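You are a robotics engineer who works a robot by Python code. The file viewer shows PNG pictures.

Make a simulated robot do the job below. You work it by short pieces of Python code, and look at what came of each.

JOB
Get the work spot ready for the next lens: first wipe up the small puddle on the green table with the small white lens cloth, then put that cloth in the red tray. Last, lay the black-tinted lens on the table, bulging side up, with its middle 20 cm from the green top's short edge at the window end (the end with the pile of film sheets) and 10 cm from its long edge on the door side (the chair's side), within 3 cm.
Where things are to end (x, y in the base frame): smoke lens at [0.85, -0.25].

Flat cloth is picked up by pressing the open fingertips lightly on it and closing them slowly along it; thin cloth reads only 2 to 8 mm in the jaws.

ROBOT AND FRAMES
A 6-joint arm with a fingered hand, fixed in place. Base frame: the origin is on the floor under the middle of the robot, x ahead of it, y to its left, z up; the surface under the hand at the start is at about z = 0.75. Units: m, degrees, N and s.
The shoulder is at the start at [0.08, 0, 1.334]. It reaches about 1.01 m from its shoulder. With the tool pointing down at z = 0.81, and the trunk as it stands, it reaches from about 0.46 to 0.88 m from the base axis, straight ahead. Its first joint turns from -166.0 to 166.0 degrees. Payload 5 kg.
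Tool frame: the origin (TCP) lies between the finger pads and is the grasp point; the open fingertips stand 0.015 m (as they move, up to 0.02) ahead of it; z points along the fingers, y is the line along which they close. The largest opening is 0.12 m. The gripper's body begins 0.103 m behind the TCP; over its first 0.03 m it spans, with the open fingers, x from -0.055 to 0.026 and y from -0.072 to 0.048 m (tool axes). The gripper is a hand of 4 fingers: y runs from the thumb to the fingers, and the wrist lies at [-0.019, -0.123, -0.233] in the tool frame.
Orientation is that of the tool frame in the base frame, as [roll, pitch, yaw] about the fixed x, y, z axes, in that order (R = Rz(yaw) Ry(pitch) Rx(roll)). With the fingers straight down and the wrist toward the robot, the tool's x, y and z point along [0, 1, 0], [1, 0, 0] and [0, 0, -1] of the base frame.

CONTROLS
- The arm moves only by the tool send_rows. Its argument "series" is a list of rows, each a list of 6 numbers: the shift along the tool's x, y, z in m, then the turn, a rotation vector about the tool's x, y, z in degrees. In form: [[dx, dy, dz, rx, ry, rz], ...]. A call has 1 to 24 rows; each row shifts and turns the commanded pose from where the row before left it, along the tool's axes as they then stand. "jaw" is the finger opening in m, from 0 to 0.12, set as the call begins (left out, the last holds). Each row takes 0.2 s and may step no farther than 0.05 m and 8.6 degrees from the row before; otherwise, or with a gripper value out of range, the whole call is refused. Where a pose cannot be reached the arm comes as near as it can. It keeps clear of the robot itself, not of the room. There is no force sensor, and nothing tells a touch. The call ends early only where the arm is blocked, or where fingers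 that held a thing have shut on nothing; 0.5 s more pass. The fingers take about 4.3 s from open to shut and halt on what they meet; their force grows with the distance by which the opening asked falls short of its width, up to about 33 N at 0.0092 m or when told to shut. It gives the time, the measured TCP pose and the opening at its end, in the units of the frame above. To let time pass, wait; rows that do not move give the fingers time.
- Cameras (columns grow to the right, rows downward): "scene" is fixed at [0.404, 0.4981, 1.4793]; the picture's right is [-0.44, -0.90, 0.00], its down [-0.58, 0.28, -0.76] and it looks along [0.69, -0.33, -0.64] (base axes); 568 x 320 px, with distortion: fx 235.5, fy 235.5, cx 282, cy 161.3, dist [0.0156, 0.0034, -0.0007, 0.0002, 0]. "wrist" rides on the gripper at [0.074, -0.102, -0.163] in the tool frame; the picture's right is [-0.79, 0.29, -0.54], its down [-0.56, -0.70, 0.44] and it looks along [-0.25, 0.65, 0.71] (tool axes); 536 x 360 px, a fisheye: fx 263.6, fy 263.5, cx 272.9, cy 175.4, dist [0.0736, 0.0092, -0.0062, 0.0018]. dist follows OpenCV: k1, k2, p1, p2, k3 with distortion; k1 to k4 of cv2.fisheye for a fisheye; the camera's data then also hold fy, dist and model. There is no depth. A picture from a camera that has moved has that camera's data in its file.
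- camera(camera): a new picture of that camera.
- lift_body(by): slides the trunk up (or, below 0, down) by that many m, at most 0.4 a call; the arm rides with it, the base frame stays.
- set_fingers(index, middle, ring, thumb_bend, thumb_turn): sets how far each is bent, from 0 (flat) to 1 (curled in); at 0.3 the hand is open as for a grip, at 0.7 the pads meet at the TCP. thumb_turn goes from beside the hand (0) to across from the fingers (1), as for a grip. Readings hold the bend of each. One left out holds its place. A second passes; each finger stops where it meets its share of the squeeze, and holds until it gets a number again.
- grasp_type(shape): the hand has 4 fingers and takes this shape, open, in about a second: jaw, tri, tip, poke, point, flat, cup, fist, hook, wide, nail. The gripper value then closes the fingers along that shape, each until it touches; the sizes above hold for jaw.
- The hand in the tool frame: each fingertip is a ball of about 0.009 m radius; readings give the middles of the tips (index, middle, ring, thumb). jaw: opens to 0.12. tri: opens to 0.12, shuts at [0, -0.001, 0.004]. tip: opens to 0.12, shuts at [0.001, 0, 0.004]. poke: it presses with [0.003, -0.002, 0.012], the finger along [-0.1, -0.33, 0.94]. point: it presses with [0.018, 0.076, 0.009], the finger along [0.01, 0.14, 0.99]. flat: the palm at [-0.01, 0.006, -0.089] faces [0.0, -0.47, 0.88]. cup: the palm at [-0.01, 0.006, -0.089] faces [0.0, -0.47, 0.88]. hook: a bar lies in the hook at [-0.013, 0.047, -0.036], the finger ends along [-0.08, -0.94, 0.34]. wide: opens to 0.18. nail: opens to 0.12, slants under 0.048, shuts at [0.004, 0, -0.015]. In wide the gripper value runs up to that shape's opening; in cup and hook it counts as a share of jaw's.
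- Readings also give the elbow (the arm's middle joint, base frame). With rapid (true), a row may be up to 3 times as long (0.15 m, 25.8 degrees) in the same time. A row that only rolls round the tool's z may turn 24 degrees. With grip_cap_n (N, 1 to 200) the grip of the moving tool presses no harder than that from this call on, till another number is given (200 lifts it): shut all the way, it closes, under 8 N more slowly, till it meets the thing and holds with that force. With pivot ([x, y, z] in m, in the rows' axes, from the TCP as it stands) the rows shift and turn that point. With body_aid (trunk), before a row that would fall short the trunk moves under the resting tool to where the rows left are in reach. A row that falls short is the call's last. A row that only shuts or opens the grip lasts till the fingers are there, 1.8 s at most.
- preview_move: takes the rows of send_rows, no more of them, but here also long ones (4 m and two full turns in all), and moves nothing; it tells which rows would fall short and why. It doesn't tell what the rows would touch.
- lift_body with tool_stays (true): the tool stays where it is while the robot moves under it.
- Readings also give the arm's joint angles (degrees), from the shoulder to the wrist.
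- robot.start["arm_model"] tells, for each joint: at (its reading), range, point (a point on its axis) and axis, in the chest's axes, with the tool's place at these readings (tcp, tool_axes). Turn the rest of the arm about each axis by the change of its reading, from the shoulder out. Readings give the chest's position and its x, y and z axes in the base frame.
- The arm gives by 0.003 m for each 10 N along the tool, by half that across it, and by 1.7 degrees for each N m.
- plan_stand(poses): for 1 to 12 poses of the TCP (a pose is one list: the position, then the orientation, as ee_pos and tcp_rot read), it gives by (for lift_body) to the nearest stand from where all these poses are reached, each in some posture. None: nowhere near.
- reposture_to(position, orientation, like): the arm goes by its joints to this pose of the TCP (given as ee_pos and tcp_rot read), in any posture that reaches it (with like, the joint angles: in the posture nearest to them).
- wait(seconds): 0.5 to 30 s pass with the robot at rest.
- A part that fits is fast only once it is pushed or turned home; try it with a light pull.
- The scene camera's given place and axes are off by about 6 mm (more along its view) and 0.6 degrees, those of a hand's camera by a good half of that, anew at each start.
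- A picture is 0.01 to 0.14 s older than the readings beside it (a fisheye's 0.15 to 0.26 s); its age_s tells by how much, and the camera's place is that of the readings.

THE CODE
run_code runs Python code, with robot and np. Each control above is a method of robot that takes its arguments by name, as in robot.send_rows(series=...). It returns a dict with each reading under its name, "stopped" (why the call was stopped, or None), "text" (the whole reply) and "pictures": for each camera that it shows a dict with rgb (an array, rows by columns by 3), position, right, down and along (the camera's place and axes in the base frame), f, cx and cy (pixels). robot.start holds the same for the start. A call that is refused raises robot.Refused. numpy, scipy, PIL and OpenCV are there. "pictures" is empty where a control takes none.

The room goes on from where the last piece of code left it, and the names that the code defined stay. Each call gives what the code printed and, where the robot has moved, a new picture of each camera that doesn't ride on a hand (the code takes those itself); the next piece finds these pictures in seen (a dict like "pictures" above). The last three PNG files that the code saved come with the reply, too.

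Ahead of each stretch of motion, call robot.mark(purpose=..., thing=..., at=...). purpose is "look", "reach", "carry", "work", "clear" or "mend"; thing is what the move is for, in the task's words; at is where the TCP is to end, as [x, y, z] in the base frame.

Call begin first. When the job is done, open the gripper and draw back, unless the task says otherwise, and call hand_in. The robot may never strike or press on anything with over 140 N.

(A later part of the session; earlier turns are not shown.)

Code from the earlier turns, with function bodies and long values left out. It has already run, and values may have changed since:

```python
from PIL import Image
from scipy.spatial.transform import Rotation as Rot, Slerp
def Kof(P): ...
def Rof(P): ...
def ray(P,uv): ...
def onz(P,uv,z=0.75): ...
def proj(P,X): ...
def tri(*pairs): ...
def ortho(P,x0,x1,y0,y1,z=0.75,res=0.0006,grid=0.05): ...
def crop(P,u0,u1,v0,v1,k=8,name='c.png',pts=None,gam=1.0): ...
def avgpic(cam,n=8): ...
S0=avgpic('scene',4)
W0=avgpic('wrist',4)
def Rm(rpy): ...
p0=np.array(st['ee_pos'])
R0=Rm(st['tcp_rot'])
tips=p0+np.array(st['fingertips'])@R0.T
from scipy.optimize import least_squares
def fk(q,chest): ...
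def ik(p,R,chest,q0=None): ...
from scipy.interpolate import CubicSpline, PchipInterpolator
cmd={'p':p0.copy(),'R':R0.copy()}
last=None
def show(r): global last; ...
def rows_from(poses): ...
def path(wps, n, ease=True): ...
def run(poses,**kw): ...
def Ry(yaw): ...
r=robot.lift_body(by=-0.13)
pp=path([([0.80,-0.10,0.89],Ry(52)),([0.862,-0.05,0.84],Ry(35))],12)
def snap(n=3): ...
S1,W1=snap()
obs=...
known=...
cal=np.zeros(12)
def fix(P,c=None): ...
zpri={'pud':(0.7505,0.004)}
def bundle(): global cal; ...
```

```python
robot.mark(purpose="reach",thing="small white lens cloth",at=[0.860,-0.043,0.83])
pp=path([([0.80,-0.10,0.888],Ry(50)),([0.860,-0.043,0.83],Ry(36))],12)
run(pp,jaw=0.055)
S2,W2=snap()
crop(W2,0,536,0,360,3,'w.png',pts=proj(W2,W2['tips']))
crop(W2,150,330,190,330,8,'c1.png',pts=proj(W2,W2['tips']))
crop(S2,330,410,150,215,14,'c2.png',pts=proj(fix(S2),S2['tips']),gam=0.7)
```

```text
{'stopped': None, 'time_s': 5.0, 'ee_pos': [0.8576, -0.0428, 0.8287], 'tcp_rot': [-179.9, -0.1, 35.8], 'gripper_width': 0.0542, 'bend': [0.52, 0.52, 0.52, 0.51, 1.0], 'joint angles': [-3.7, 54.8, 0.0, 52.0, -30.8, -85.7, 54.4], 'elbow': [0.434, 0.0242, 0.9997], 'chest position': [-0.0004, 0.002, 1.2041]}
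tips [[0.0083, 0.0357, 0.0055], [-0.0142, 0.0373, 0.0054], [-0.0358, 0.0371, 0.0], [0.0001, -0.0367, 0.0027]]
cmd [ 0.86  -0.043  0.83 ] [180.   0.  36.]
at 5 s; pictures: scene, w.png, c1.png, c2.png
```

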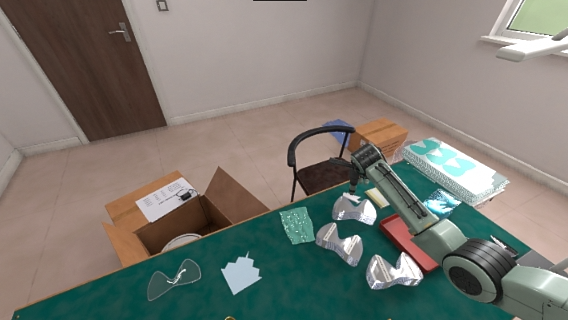

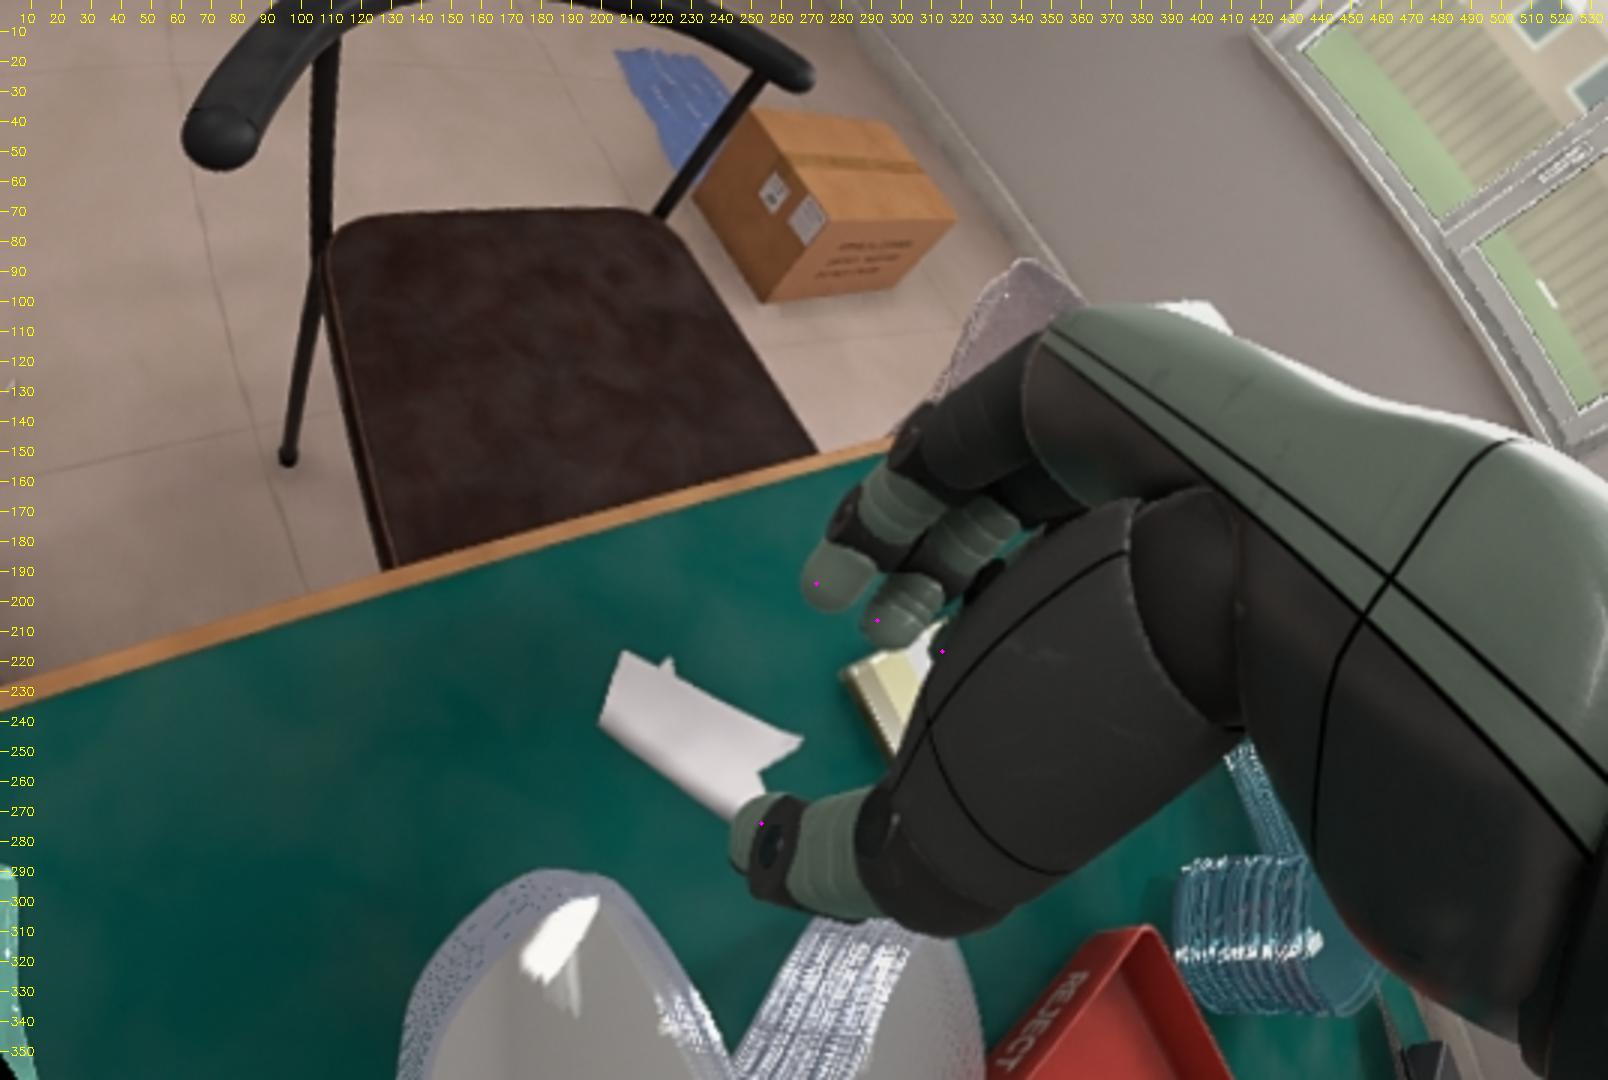

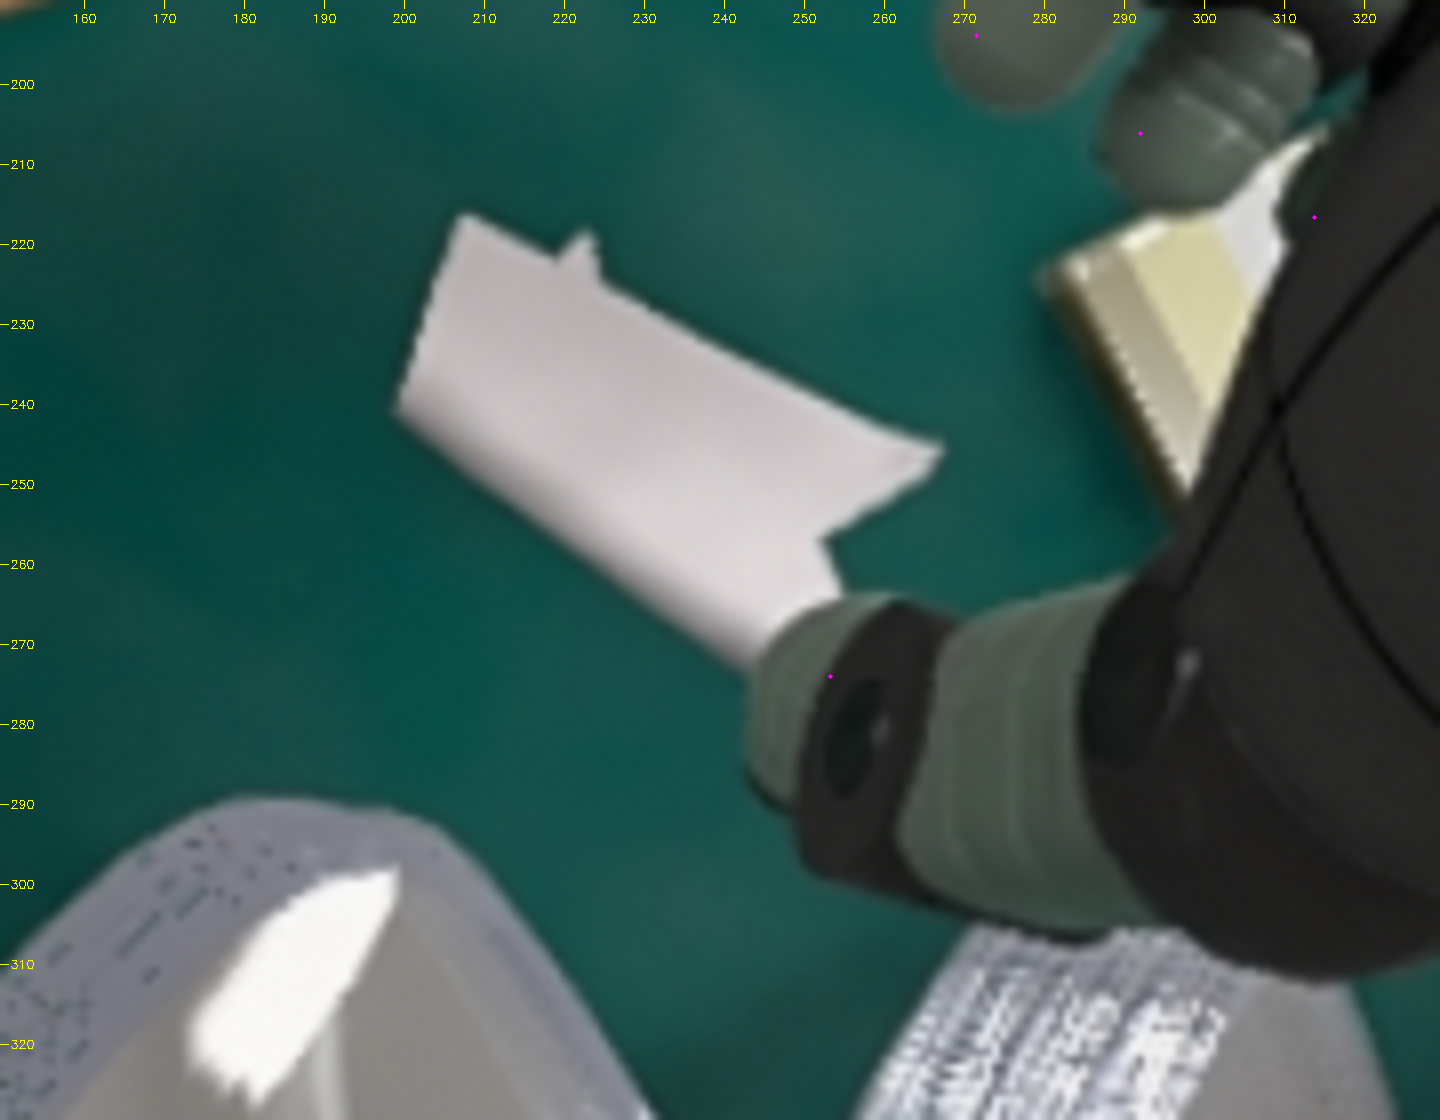

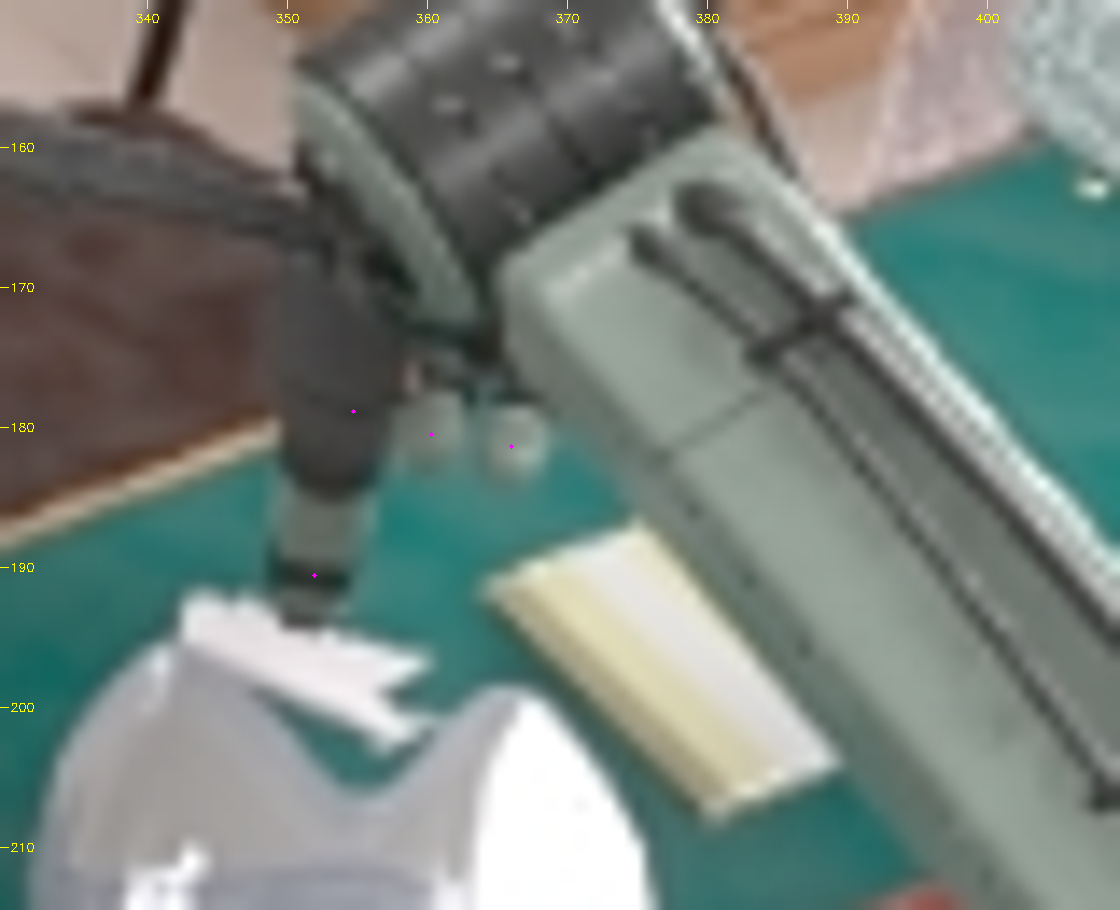

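```python
obs['c1'].append((W2,(267.6,245.3))); obs['c2'].append((W2,(252,256.9))); obs['c4'].append((W2,(207.3,215.7))); obs['c5'].append((W2,(223.2,217.8)))
obs['y1'].append((W2,(280.2,222.8))); obs['t1'].append((W2,(382,308)))
known+= [(S2,S2['tips'][1],(360.3,180.8),1.),(S2,S2['tips'][2],(366.2,181.5),1.),(W2,W2['tips'][0],(276.3,193.5),1.5),(W2,W2['tips'][1],(296.5,205.8),1.5)]
zpri={'pud':(0.7505,0.01)}
X=bundle()
Image.fromarray(np.hstack([ortho(fix(P),0.79,0.92,-0.12,0.02,z=0.756,res=0.00027,grid=0.02) for P in (W0,W1,W2)])).save('o.png')
```

```text
cal [-0.0009 -0.0072 -0.0174] [0.4337 0.2531 0.5138] [-0.0007 -0.0015  0.0053] [-0.5184 -0.3715  1.6528] rms 0.8834940333713388
y1 [ 0.8624 -0.1135  0.7537] [0.3, 0.4, 0.2, 0.3]
y2 [ 0.8594 -0.1932  0.7527] [0.3, 0.1, 0.2]
y3 [ 0.7632 -0.1908  0.7497] [0.9, 0.1, 0.2]
y4 [ 0.7643 -0.1102  0.7538] [0.3, 0.7, 0.5]
c1 [ 0.8477 -0.082   0.7542] [0.7, 0.5, 0.7, 0.2]
c2 [ 0.8457 -0.0596  0.752 ] [0.6, 0.2, 0.5, 0.2]
c3 [ 0.8257 -0.0459  0.7525] [0.2, 0.3, 0.2]
c4 [ 0.9028 -0.0371  0.7519] [0.7, 0.3, 0.8, 0.6]
c5 [ 0.8947 -0.0524  0.7512] [0.3, 0.2, 0.8, 0.4]
c6 [ 0.8857 -0.0139  0.7563] [0.3, 0.2]
pud [ 0.847  -0.2471  0.7455] [0.5, 0.3, 0.4]
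t1 [ 0.7044 -0.1691  0.7753] [1.5, 0.3, 0.2, 1.7]
t2 [ 0.7075 -0.0431  0.7786] [0.1, 0.6, 0.3]
at 5 s; pictures: o.png
```

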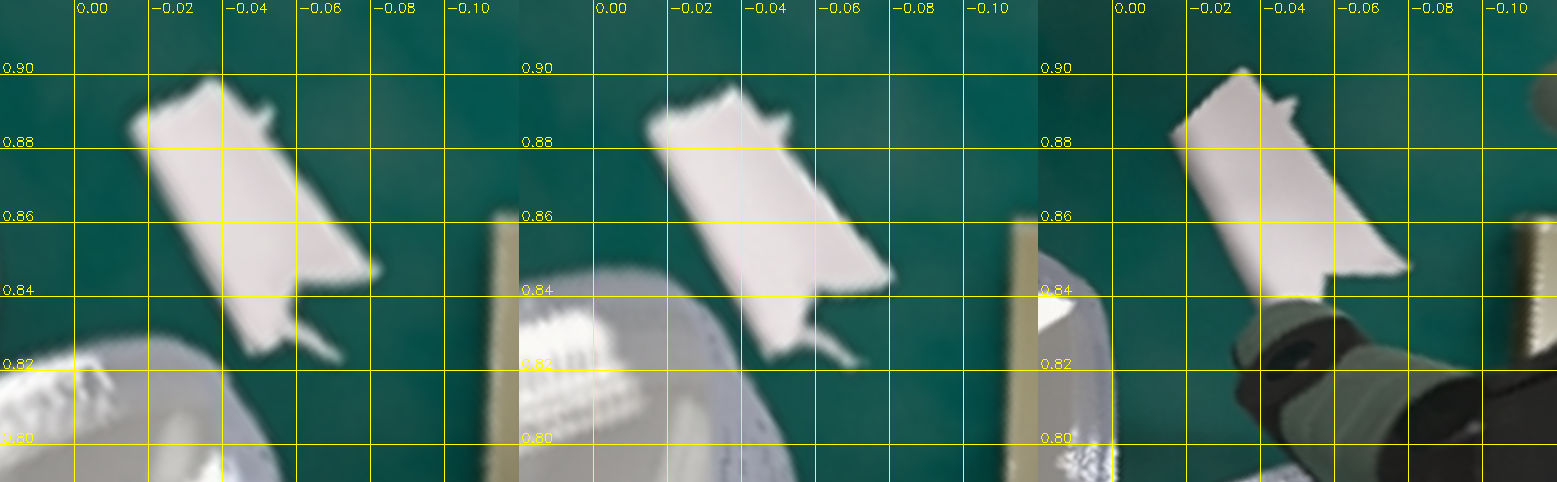

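```python
def Rt(yaw,tilt=0,side=0): return Ry(yaw)@Rot.from_euler('xy',[tilt,side],degrees=True).as_matrix()
Rg=Rt(110,-2)
tt=np.array([[0.008,0.023,0.0055],[-0.014,0.023,0.0055],[-0.036,0.023,0],[0,-0.023,0.003]])
print(np.array([0.8646,-0.0441,0.7665])+tt@Rg.T)
print(ik(np.array([0.866,-0.044,0.765]),Rg,1.204,last['joint angles']))
robot.mark(purpose="reach",thing="small white lens cloth",at=[0.866,-0.044,0.765])
pp=path([([0.865,-0.044,0.787],Rt(106,-2)),([0.866,-0.044,0.772],Rg)],13)
pv=robot.preview_move(series=rows_from(pp))['text']; print(pv)
if 'every row' in pv:
    run(pp,jaw=0.03)
    S3,W3=snap()
    foot=W3['tips'].copy(); foot[:,2]=0.753
    crop(W3,190,350,170,310,8,'c1.png',pts=np.r_[proj(fix(W3),W3['tips']),proj(fix(W3),foot)])
    crop(S3,325,395,165,215,16,'c2.png',pts=proj(fix(S3),S3['tips']),gam=0.8)
    print(W3['tips'])
    Image.fromarray(np.hstack([ortho(fix(P),0.79,0.92,-0.12,0.02,z=0.753,res=0.00027,grid=0.02) for P in (W2,W3)])).save('o.png')
```

```text
[[ 0.8836 -0.0287  0.7618]
 [ 0.8912 -0.0493  0.7618]
 [ 0.8985 -0.0701  0.7673]
 [ 0.8431 -0.0519  0.7627]]
(array([  9.1,  50. ,   0. ,  50.1,  19.6, -66.1, -31.6]), 0.0)
every row is in reach
fingertips at the last pose, as now bent (base frame): [[0.897, -0.024, 0.768], [0.906, -0.044, 0.768], [0.913, -0.065, 0.773], [0.831, -0.057, 0.768]]
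{'stopped': None, 'time_s': 8.1, 'ee_pos': [0.8659, -0.0443, 0.7741], 'tcp_rot': [178.1, 0.0, 110.1], 'gripper_width': 0.0302, 'bend': [0.6, 0.6, 0.6, 0.6, 1.0], 'joint angles': [9.1, 50.3, 0.0, 51.1, 19.3, -67.4, -31.1], 'elbow': [0.4132, -0.0513, 0.974], 'chest position': [-0.0003, 0.0021, 1.2041]}
tips [[0.0081, 0.0232, 0.0047], [-0.0137, 0.0243, 0.0047], [-0.0362, 0.0245, -0.0003], [0.0007, -0.0252, 0.0042]]
cmd [ 0.866 -0.044  0.772] [178.   0. 110.]
[[ 0.885  -0.0287  0.7702]
 [ 0.8936 -0.0488  0.7702]
 [ 0.9013 -0.0699  0.7752]
 [ 0.8421 -0.0523  0.7691]]
at 8 s; pictures: scene, c1.png, c2.png, o.png
```

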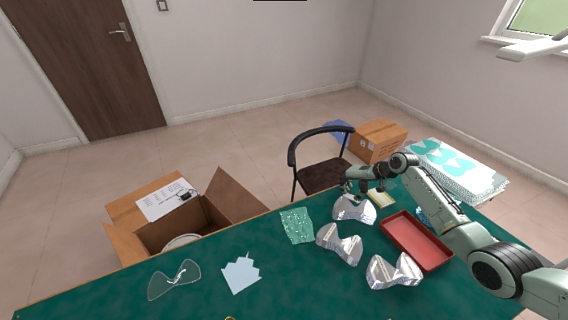

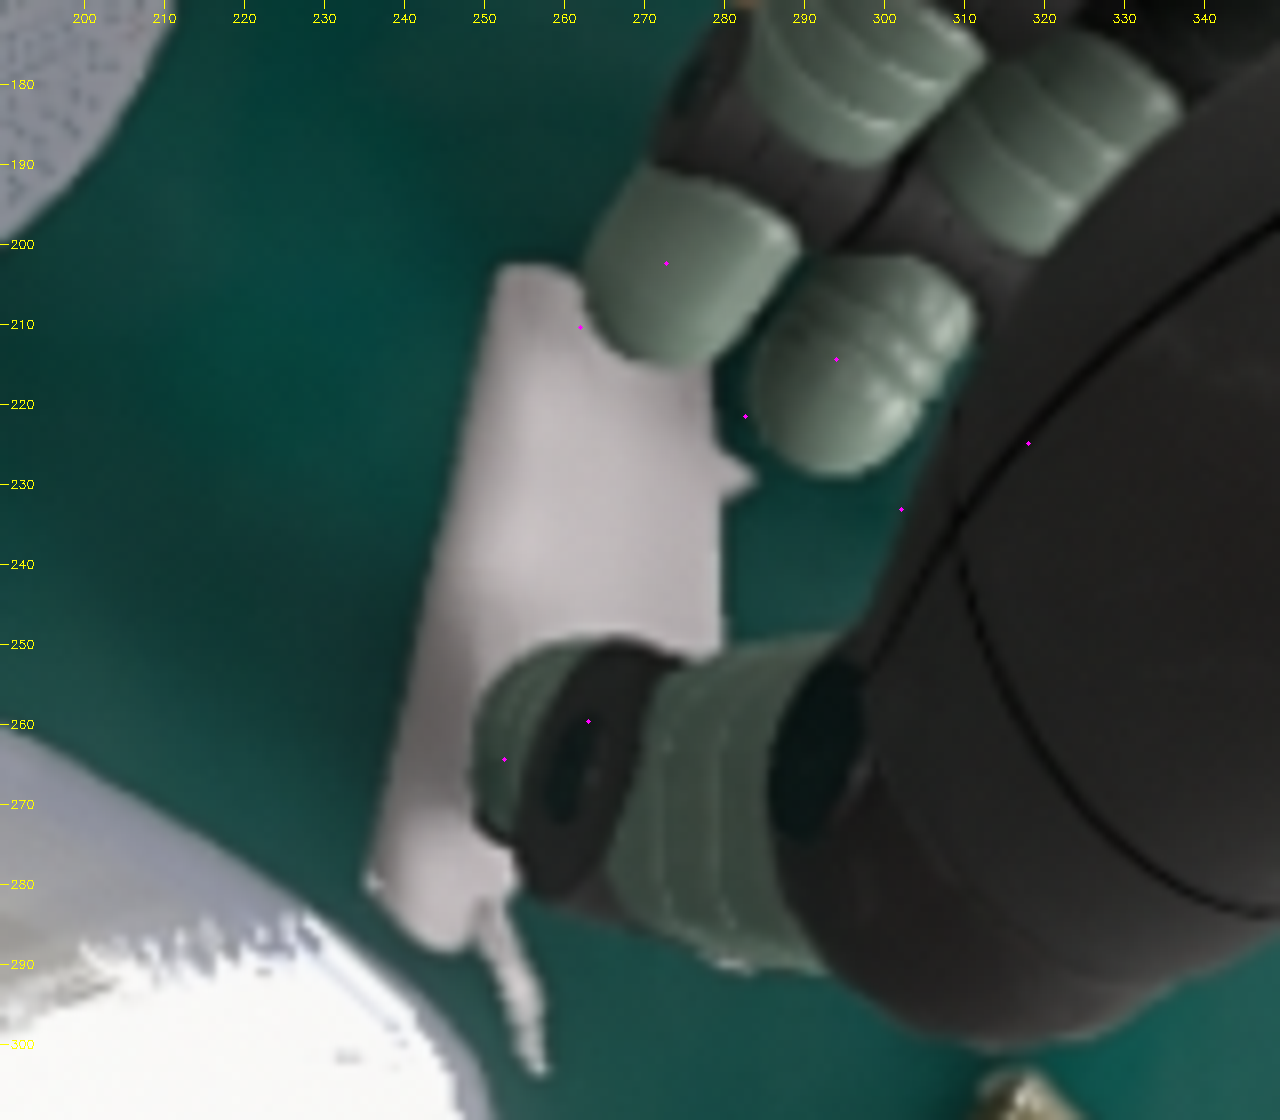

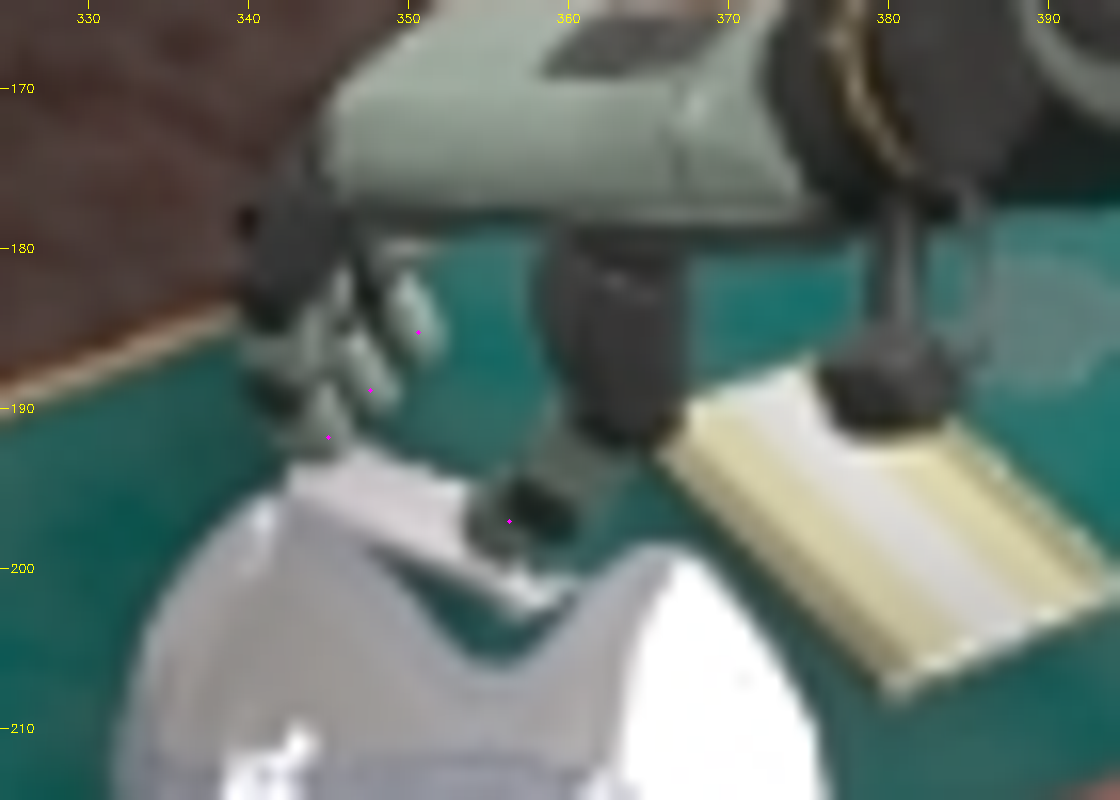

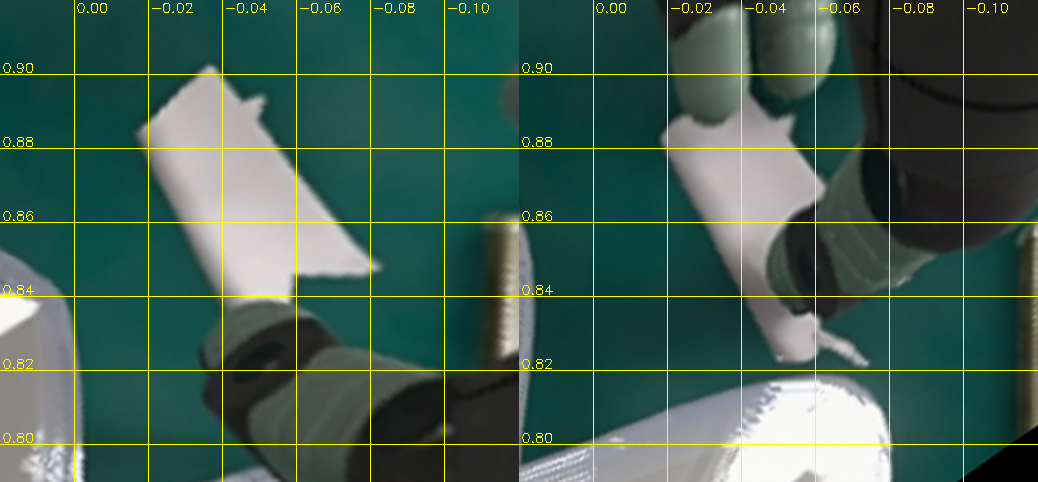

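```python
crop(W3,0,536,0,360,3,'w.png',pts=proj(fix(W3),np.array([X[n] for n in X])))
obs['c5'].append((W3,(284,229.6)))
X=bundle()
a=crop(S0,335,370,185,210,22,'c1.png'); b=crop(S3,335,370,185,210,22,'c1.png')
Image.fromarray(np.hstack([a,b])).save('c1.png')
print(last['text'])
```

```text
cal [-0.0001 -0.0077 -0.0115] [0.2685 0.3772 0.3117] [ 0.0009 -0.0015  0.0117] [-0.738  -0.5773  1.3423] rms 0.887487133941278
y1 [ 0.8621 -0.1163  0.7513] [0.2, 0.5, 0.2, 0.3]
y2 [ 0.859  -0.1953  0.751 ] [0.4, 0.2, 0.3]
y3 [ 0.7636 -0.1932  0.7492] [0.8, 0.1, 0.2]
y4 [ 0.7648 -0.1134  0.7521] [0.2, 0.6, 0.4]
c1 [ 0.8475 -0.0852  0.7518] [0.6, 0.5, 0.8, 0.2]
c2 [ 0.8454 -0.063   0.7497] [0.5, 0.2, 0.5, 0.2]
c3 [ 0.8257 -0.0494  0.7498] [0.2, 0.3, 0.2]
c4 [ 0.902  -0.0406  0.7491] [0.5, 0.3, 0.9, 0.7]
c5 [ 0.8939 -0.0558  0.7482] [0.3, 0.1, 0.8, 0.6, 0.2]
c6 [ 0.8853 -0.0173  0.7531] [0.3, 0.2]
pud [ 0.8466 -0.2486  0.7445] [0.5, 0.3, 0.4]
t1 [ 0.706  -0.1719  0.7735] [1.3, 0.5, 0.3, 1.8]
t2 [ 0.7086 -0.047   0.7765] [0.2, 0.5, 0.2]
time_s: 8.1
ee_pos: [0.8659, -0.0443, 0.7741]
tcp_rot: [178.1, 0.0, 110.1]
gripper_width: 0.0302
shape: jaw
bend: [0.6, 0.6, 0.6, 0.6, 1.0]
fingertips: [[0.0081, 0.0232, 0.0047], [-0.0137, 0.0243, 0.0047], [-0.0362, 0.0245, -0.0003], [0.0007, -0.0252, 0.0042]]
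joint angles: [9.1, 50.3, 0.0, 51.1, 19.3, -67.4, -31.1]
elbow: [0.4132, -0.0513, 0.974]
joints allow a turn about the tool's z of: [90.0, -20.0]
trunk travel left (down, up): [-0.483, 0.357]
chest position: [-0.0003, 0.0021, 1.2041]
chest axes: [[1.0, 0.0, -0.0001], [0.0, 1.0, -0.0001], [0.0001, 0.0001, 1.0]]
at 8 s; pictures: w.png, c1.png
```

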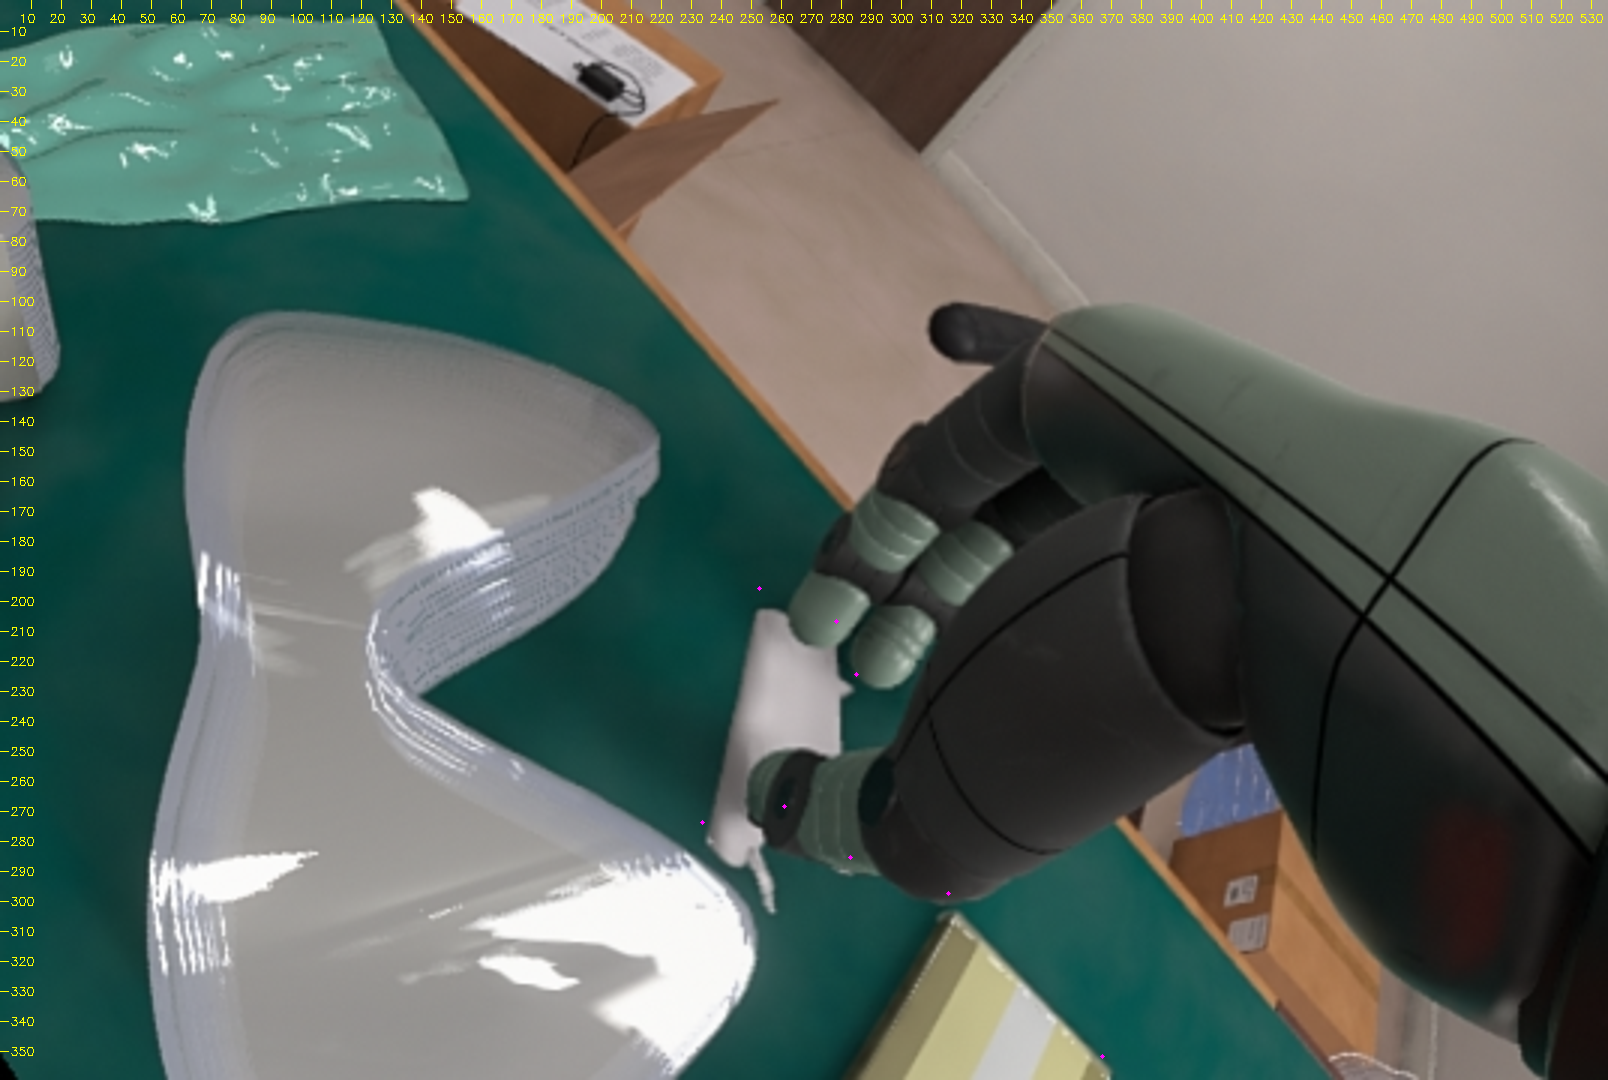

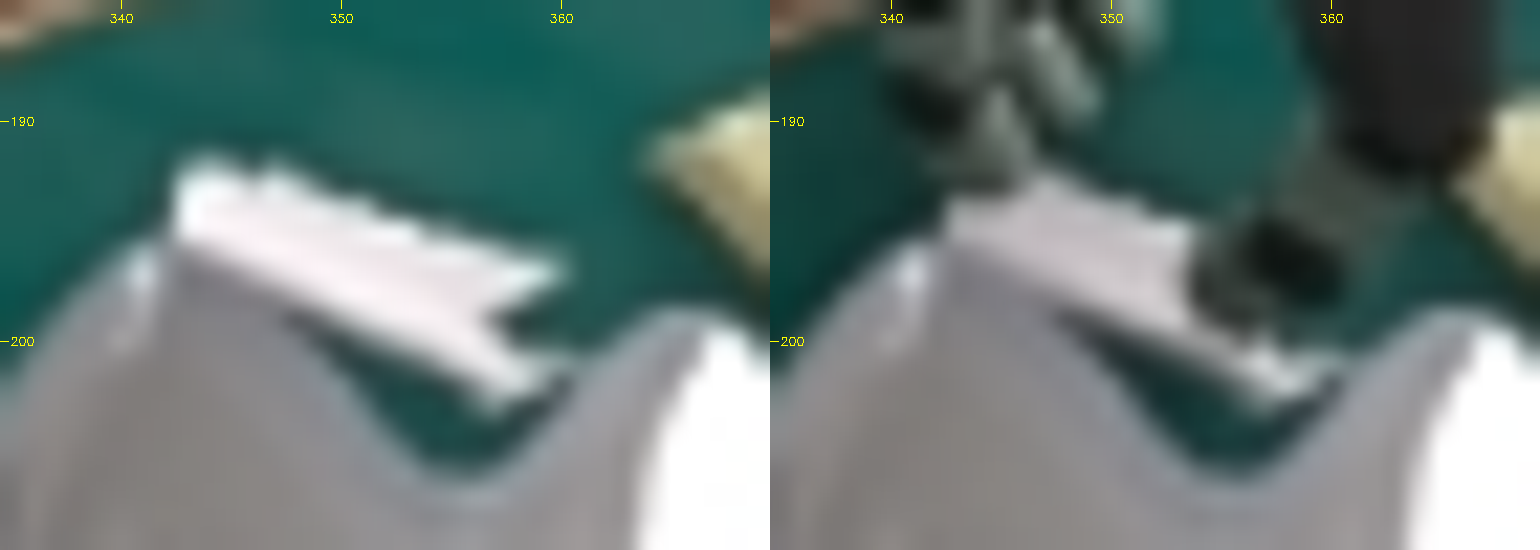

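```python
run(path([([0.8635,-0.046,0.761],Rg)],4))
S4,W4=snap()
print(W4['tips'])
crop(W4,190,350,170,330,7,'c1.png',pts=proj(fix(W4),W4['tips']))
```

```text
{'stopped': None, 'time_s': 9.4, 'ee_pos': [0.8645, -0.045, 0.7671], 'tcp_rot': [178.2, 0.0, 109.8], 'gripper_width': 0.0305, 'bend': [0.6, 0.6, 0.6, 0.6, 1.0], 'joint angles': [9.2, 49.9, 0.0, 50.6, 19.4, -66.6, -31.3], 'elbow': [0.4122, -0.054, 0.9728], 'chest position': [-0.0016, 0.0009, 1.2041]}
tips [[0.0081, 0.0232, 0.0047], [-0.0137, 0.0243, 0.0047], [-0.0362, 0.0245, -0.0003], [0.0008, -0.0234, 0.0031]]
cmd [ 0.8635 -0.046   0.761 ] [178.   0. 110.]
[[ 0.8837 -0.0295  0.7631]
 [ 0.8921 -0.0496  0.7632]
 [ 0.8998 -0.0708  0.7682]
 [ 0.8423 -0.0521  0.7633]]
at 9 s; pictures: scene, c1.png
```

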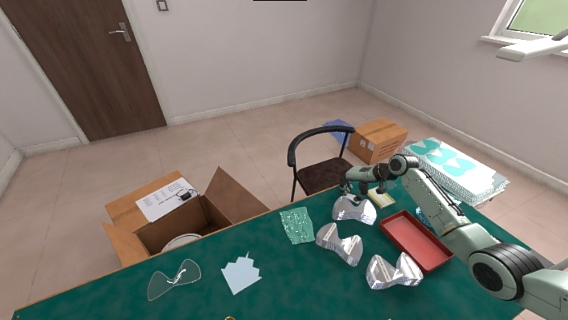

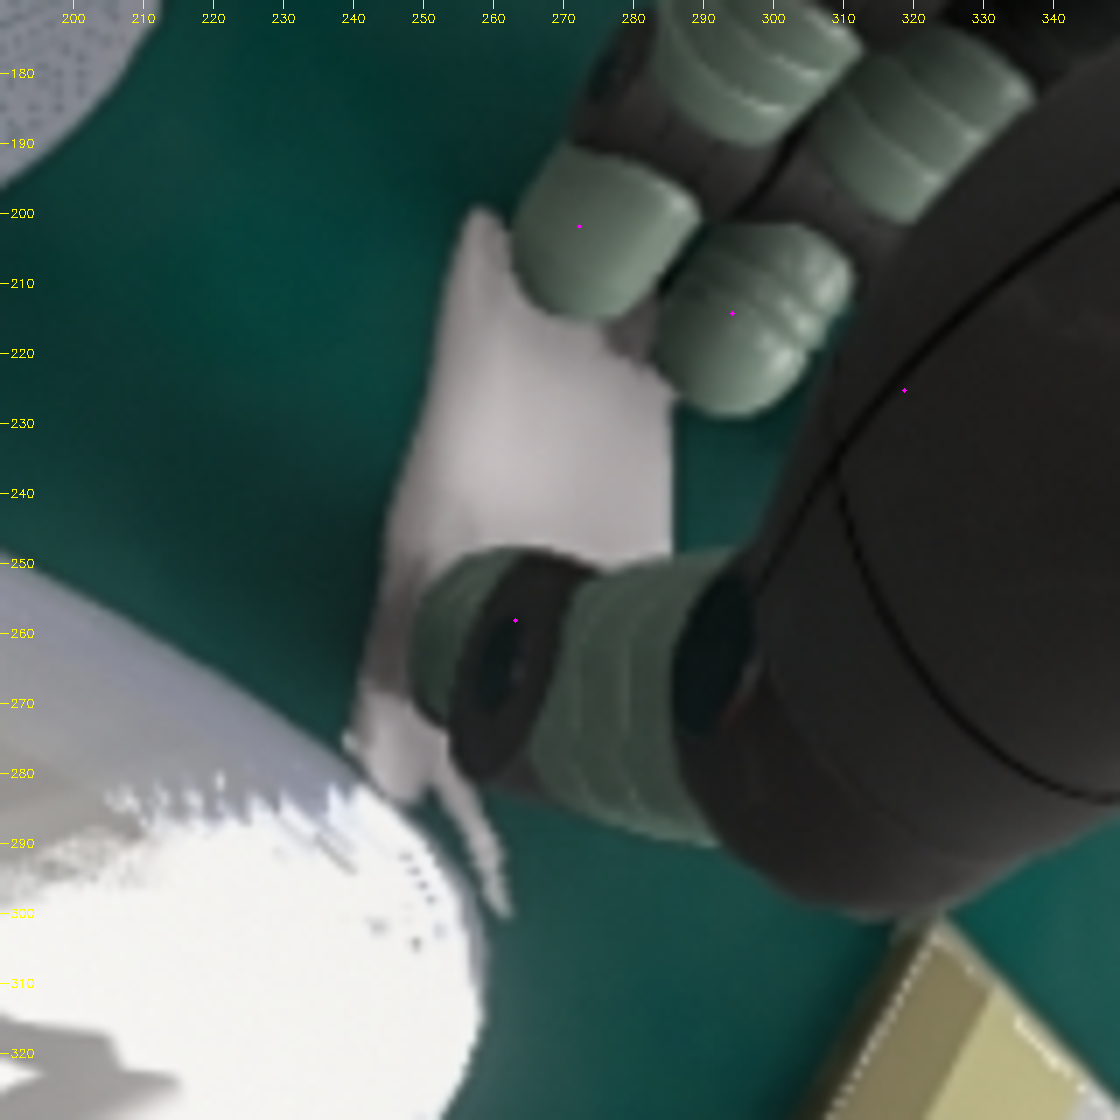

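```python
robot.mark(purpose="reach",thing="small white lens cloth",at=[0.864,-0.046,0.766])
c=cmd['p'].copy()
pp=[(c+[0,0,dz],Rg) for dz in (0.001,0.002,0.002,0.002,0.002,0.002,0.002,0.002,0.002,0.002)]
run(pp,jaw=0.0)
S5,W5=snap()
print(W5['tips'])
crop(W5,190,350,170,330,7,'c1.png',pts=proj(fix(W5),W5['tips']))
crop(S5,325,395,165,215,16,'c2.png',gam=0.8);
```

```text
{'stopped': None, 'time_s': 13.1, 'ee_pos': [0.8642, -0.046, 0.7645], 'tcp_rot': [178.1, -0.1, 109.9], 'gripper_width': 0.0, 'bend': [0.71, 0.72, 0.71, 0.69, 1.0], 'joint angles': [9.3, 49.6, 0.0, 50.9, 19.6, -66.6, -31.4], 'elbow': [0.4121, -0.0529, 0.968], 'chest position': [-0.0012, 0.0008, 1.204]}
tips [[0.0076, 0.0016, 0.0042], [-0.014, -0.0006, 0.004], [-0.0361, 0.0015, 0.0017], [-0.0015, -0.0095, 0.002]]
cmd [ 0.8635 -0.046   0.763 ] [178.   0. 110.]
[[ 0.8632 -0.0383  0.7604]
 [ 0.8685 -0.0593  0.7605]
 [ 0.8779 -0.0794  0.7628]
 [ 0.8558 -0.0506  0.7622]]
at 14 s; pictures: scene, c1.png, c2.png
```

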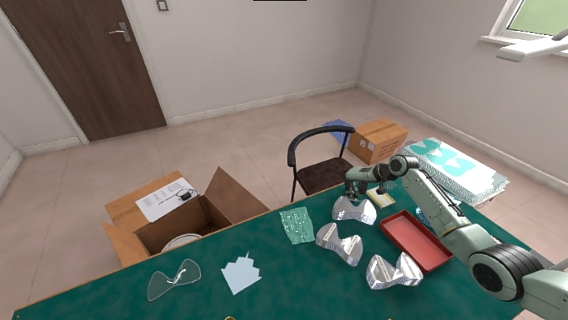

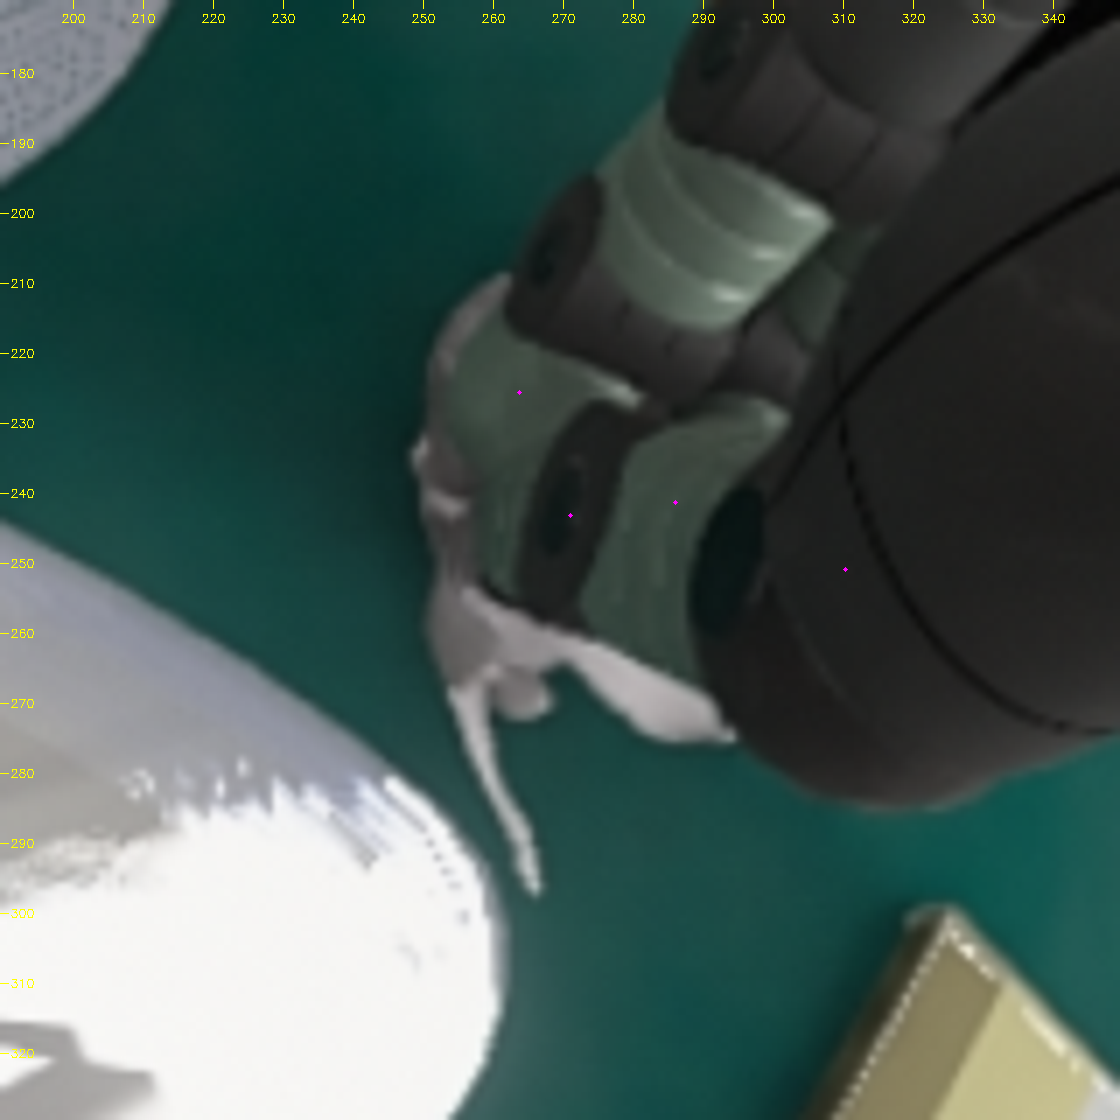

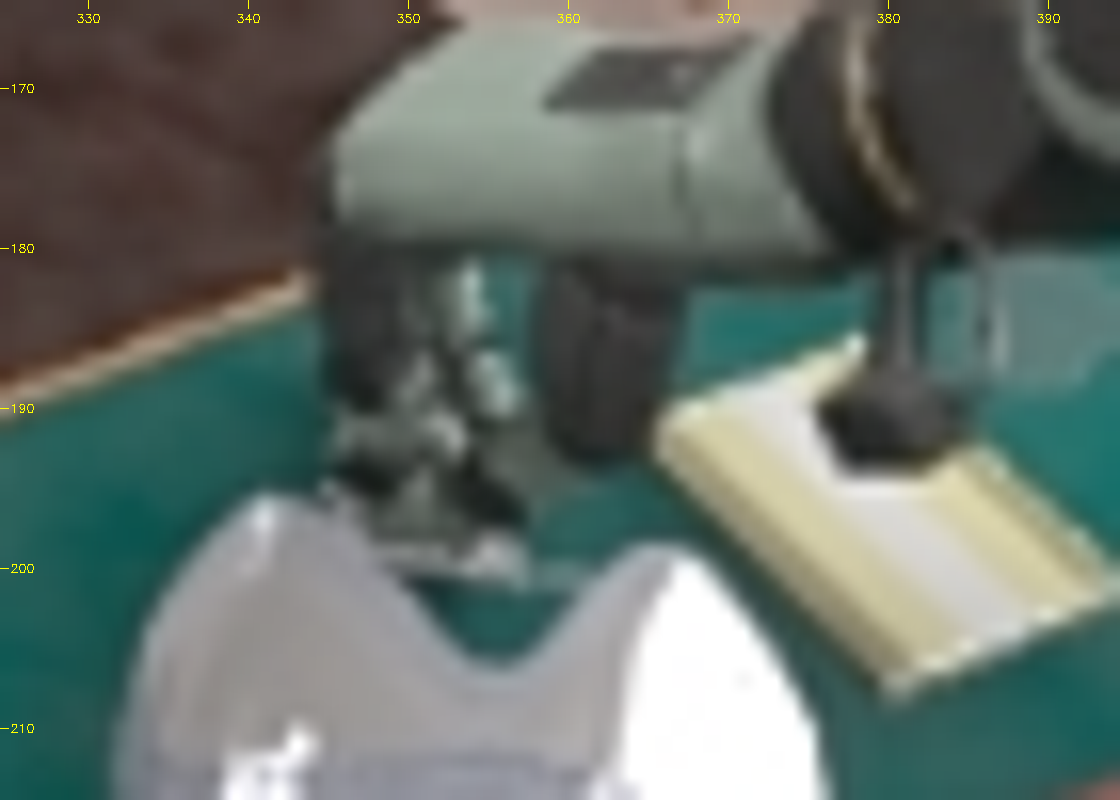

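```python
robot.mark(purpose="carry",thing="small white lens cloth",at=[0.864,-0.055,0.80])
run(path([([0.8635,-0.046,0.778],Rg),([0.864,-0.055,0.80],Rg)],6))
S6,W6=snap()
crop(W6,190,350,170,330,7,'c1.png',pts=proj(fix(W6),W6['tips']))
crop(S6,325,395,165,215,16,'c2.png',gam=0.8);
```

```text
{'stopped': None, 'time_s': 15.1, 'ee_pos': [0.8636, -0.0549, 0.7989], 'tcp_rot': [178.1, -0.1, 109.9], 'gripper_width': 0.0, 'bend': [0.71, 0.72, 0.71, 0.69, 1.0], 'joint angles': [10.1, 50.7, 0.0, 54.4, 19.4, -71.3, -30.5], 'elbow': [0.4145, -0.0587, 0.976], 'chest position': [-0.0004, -0.0005, 1.2029]}
tips [[0.0079, 0.0005, 0.0045], [-0.0149, 0.0001, 0.0038], [-0.0361, 0.0015, 0.0017], [-0.002, -0.0079, 0.0023]]
cmd [ 0.864 -0.055  0.8  ] [178.   0. 110.]
at 15 s; pictures: scene, c1.png, c2.png
```

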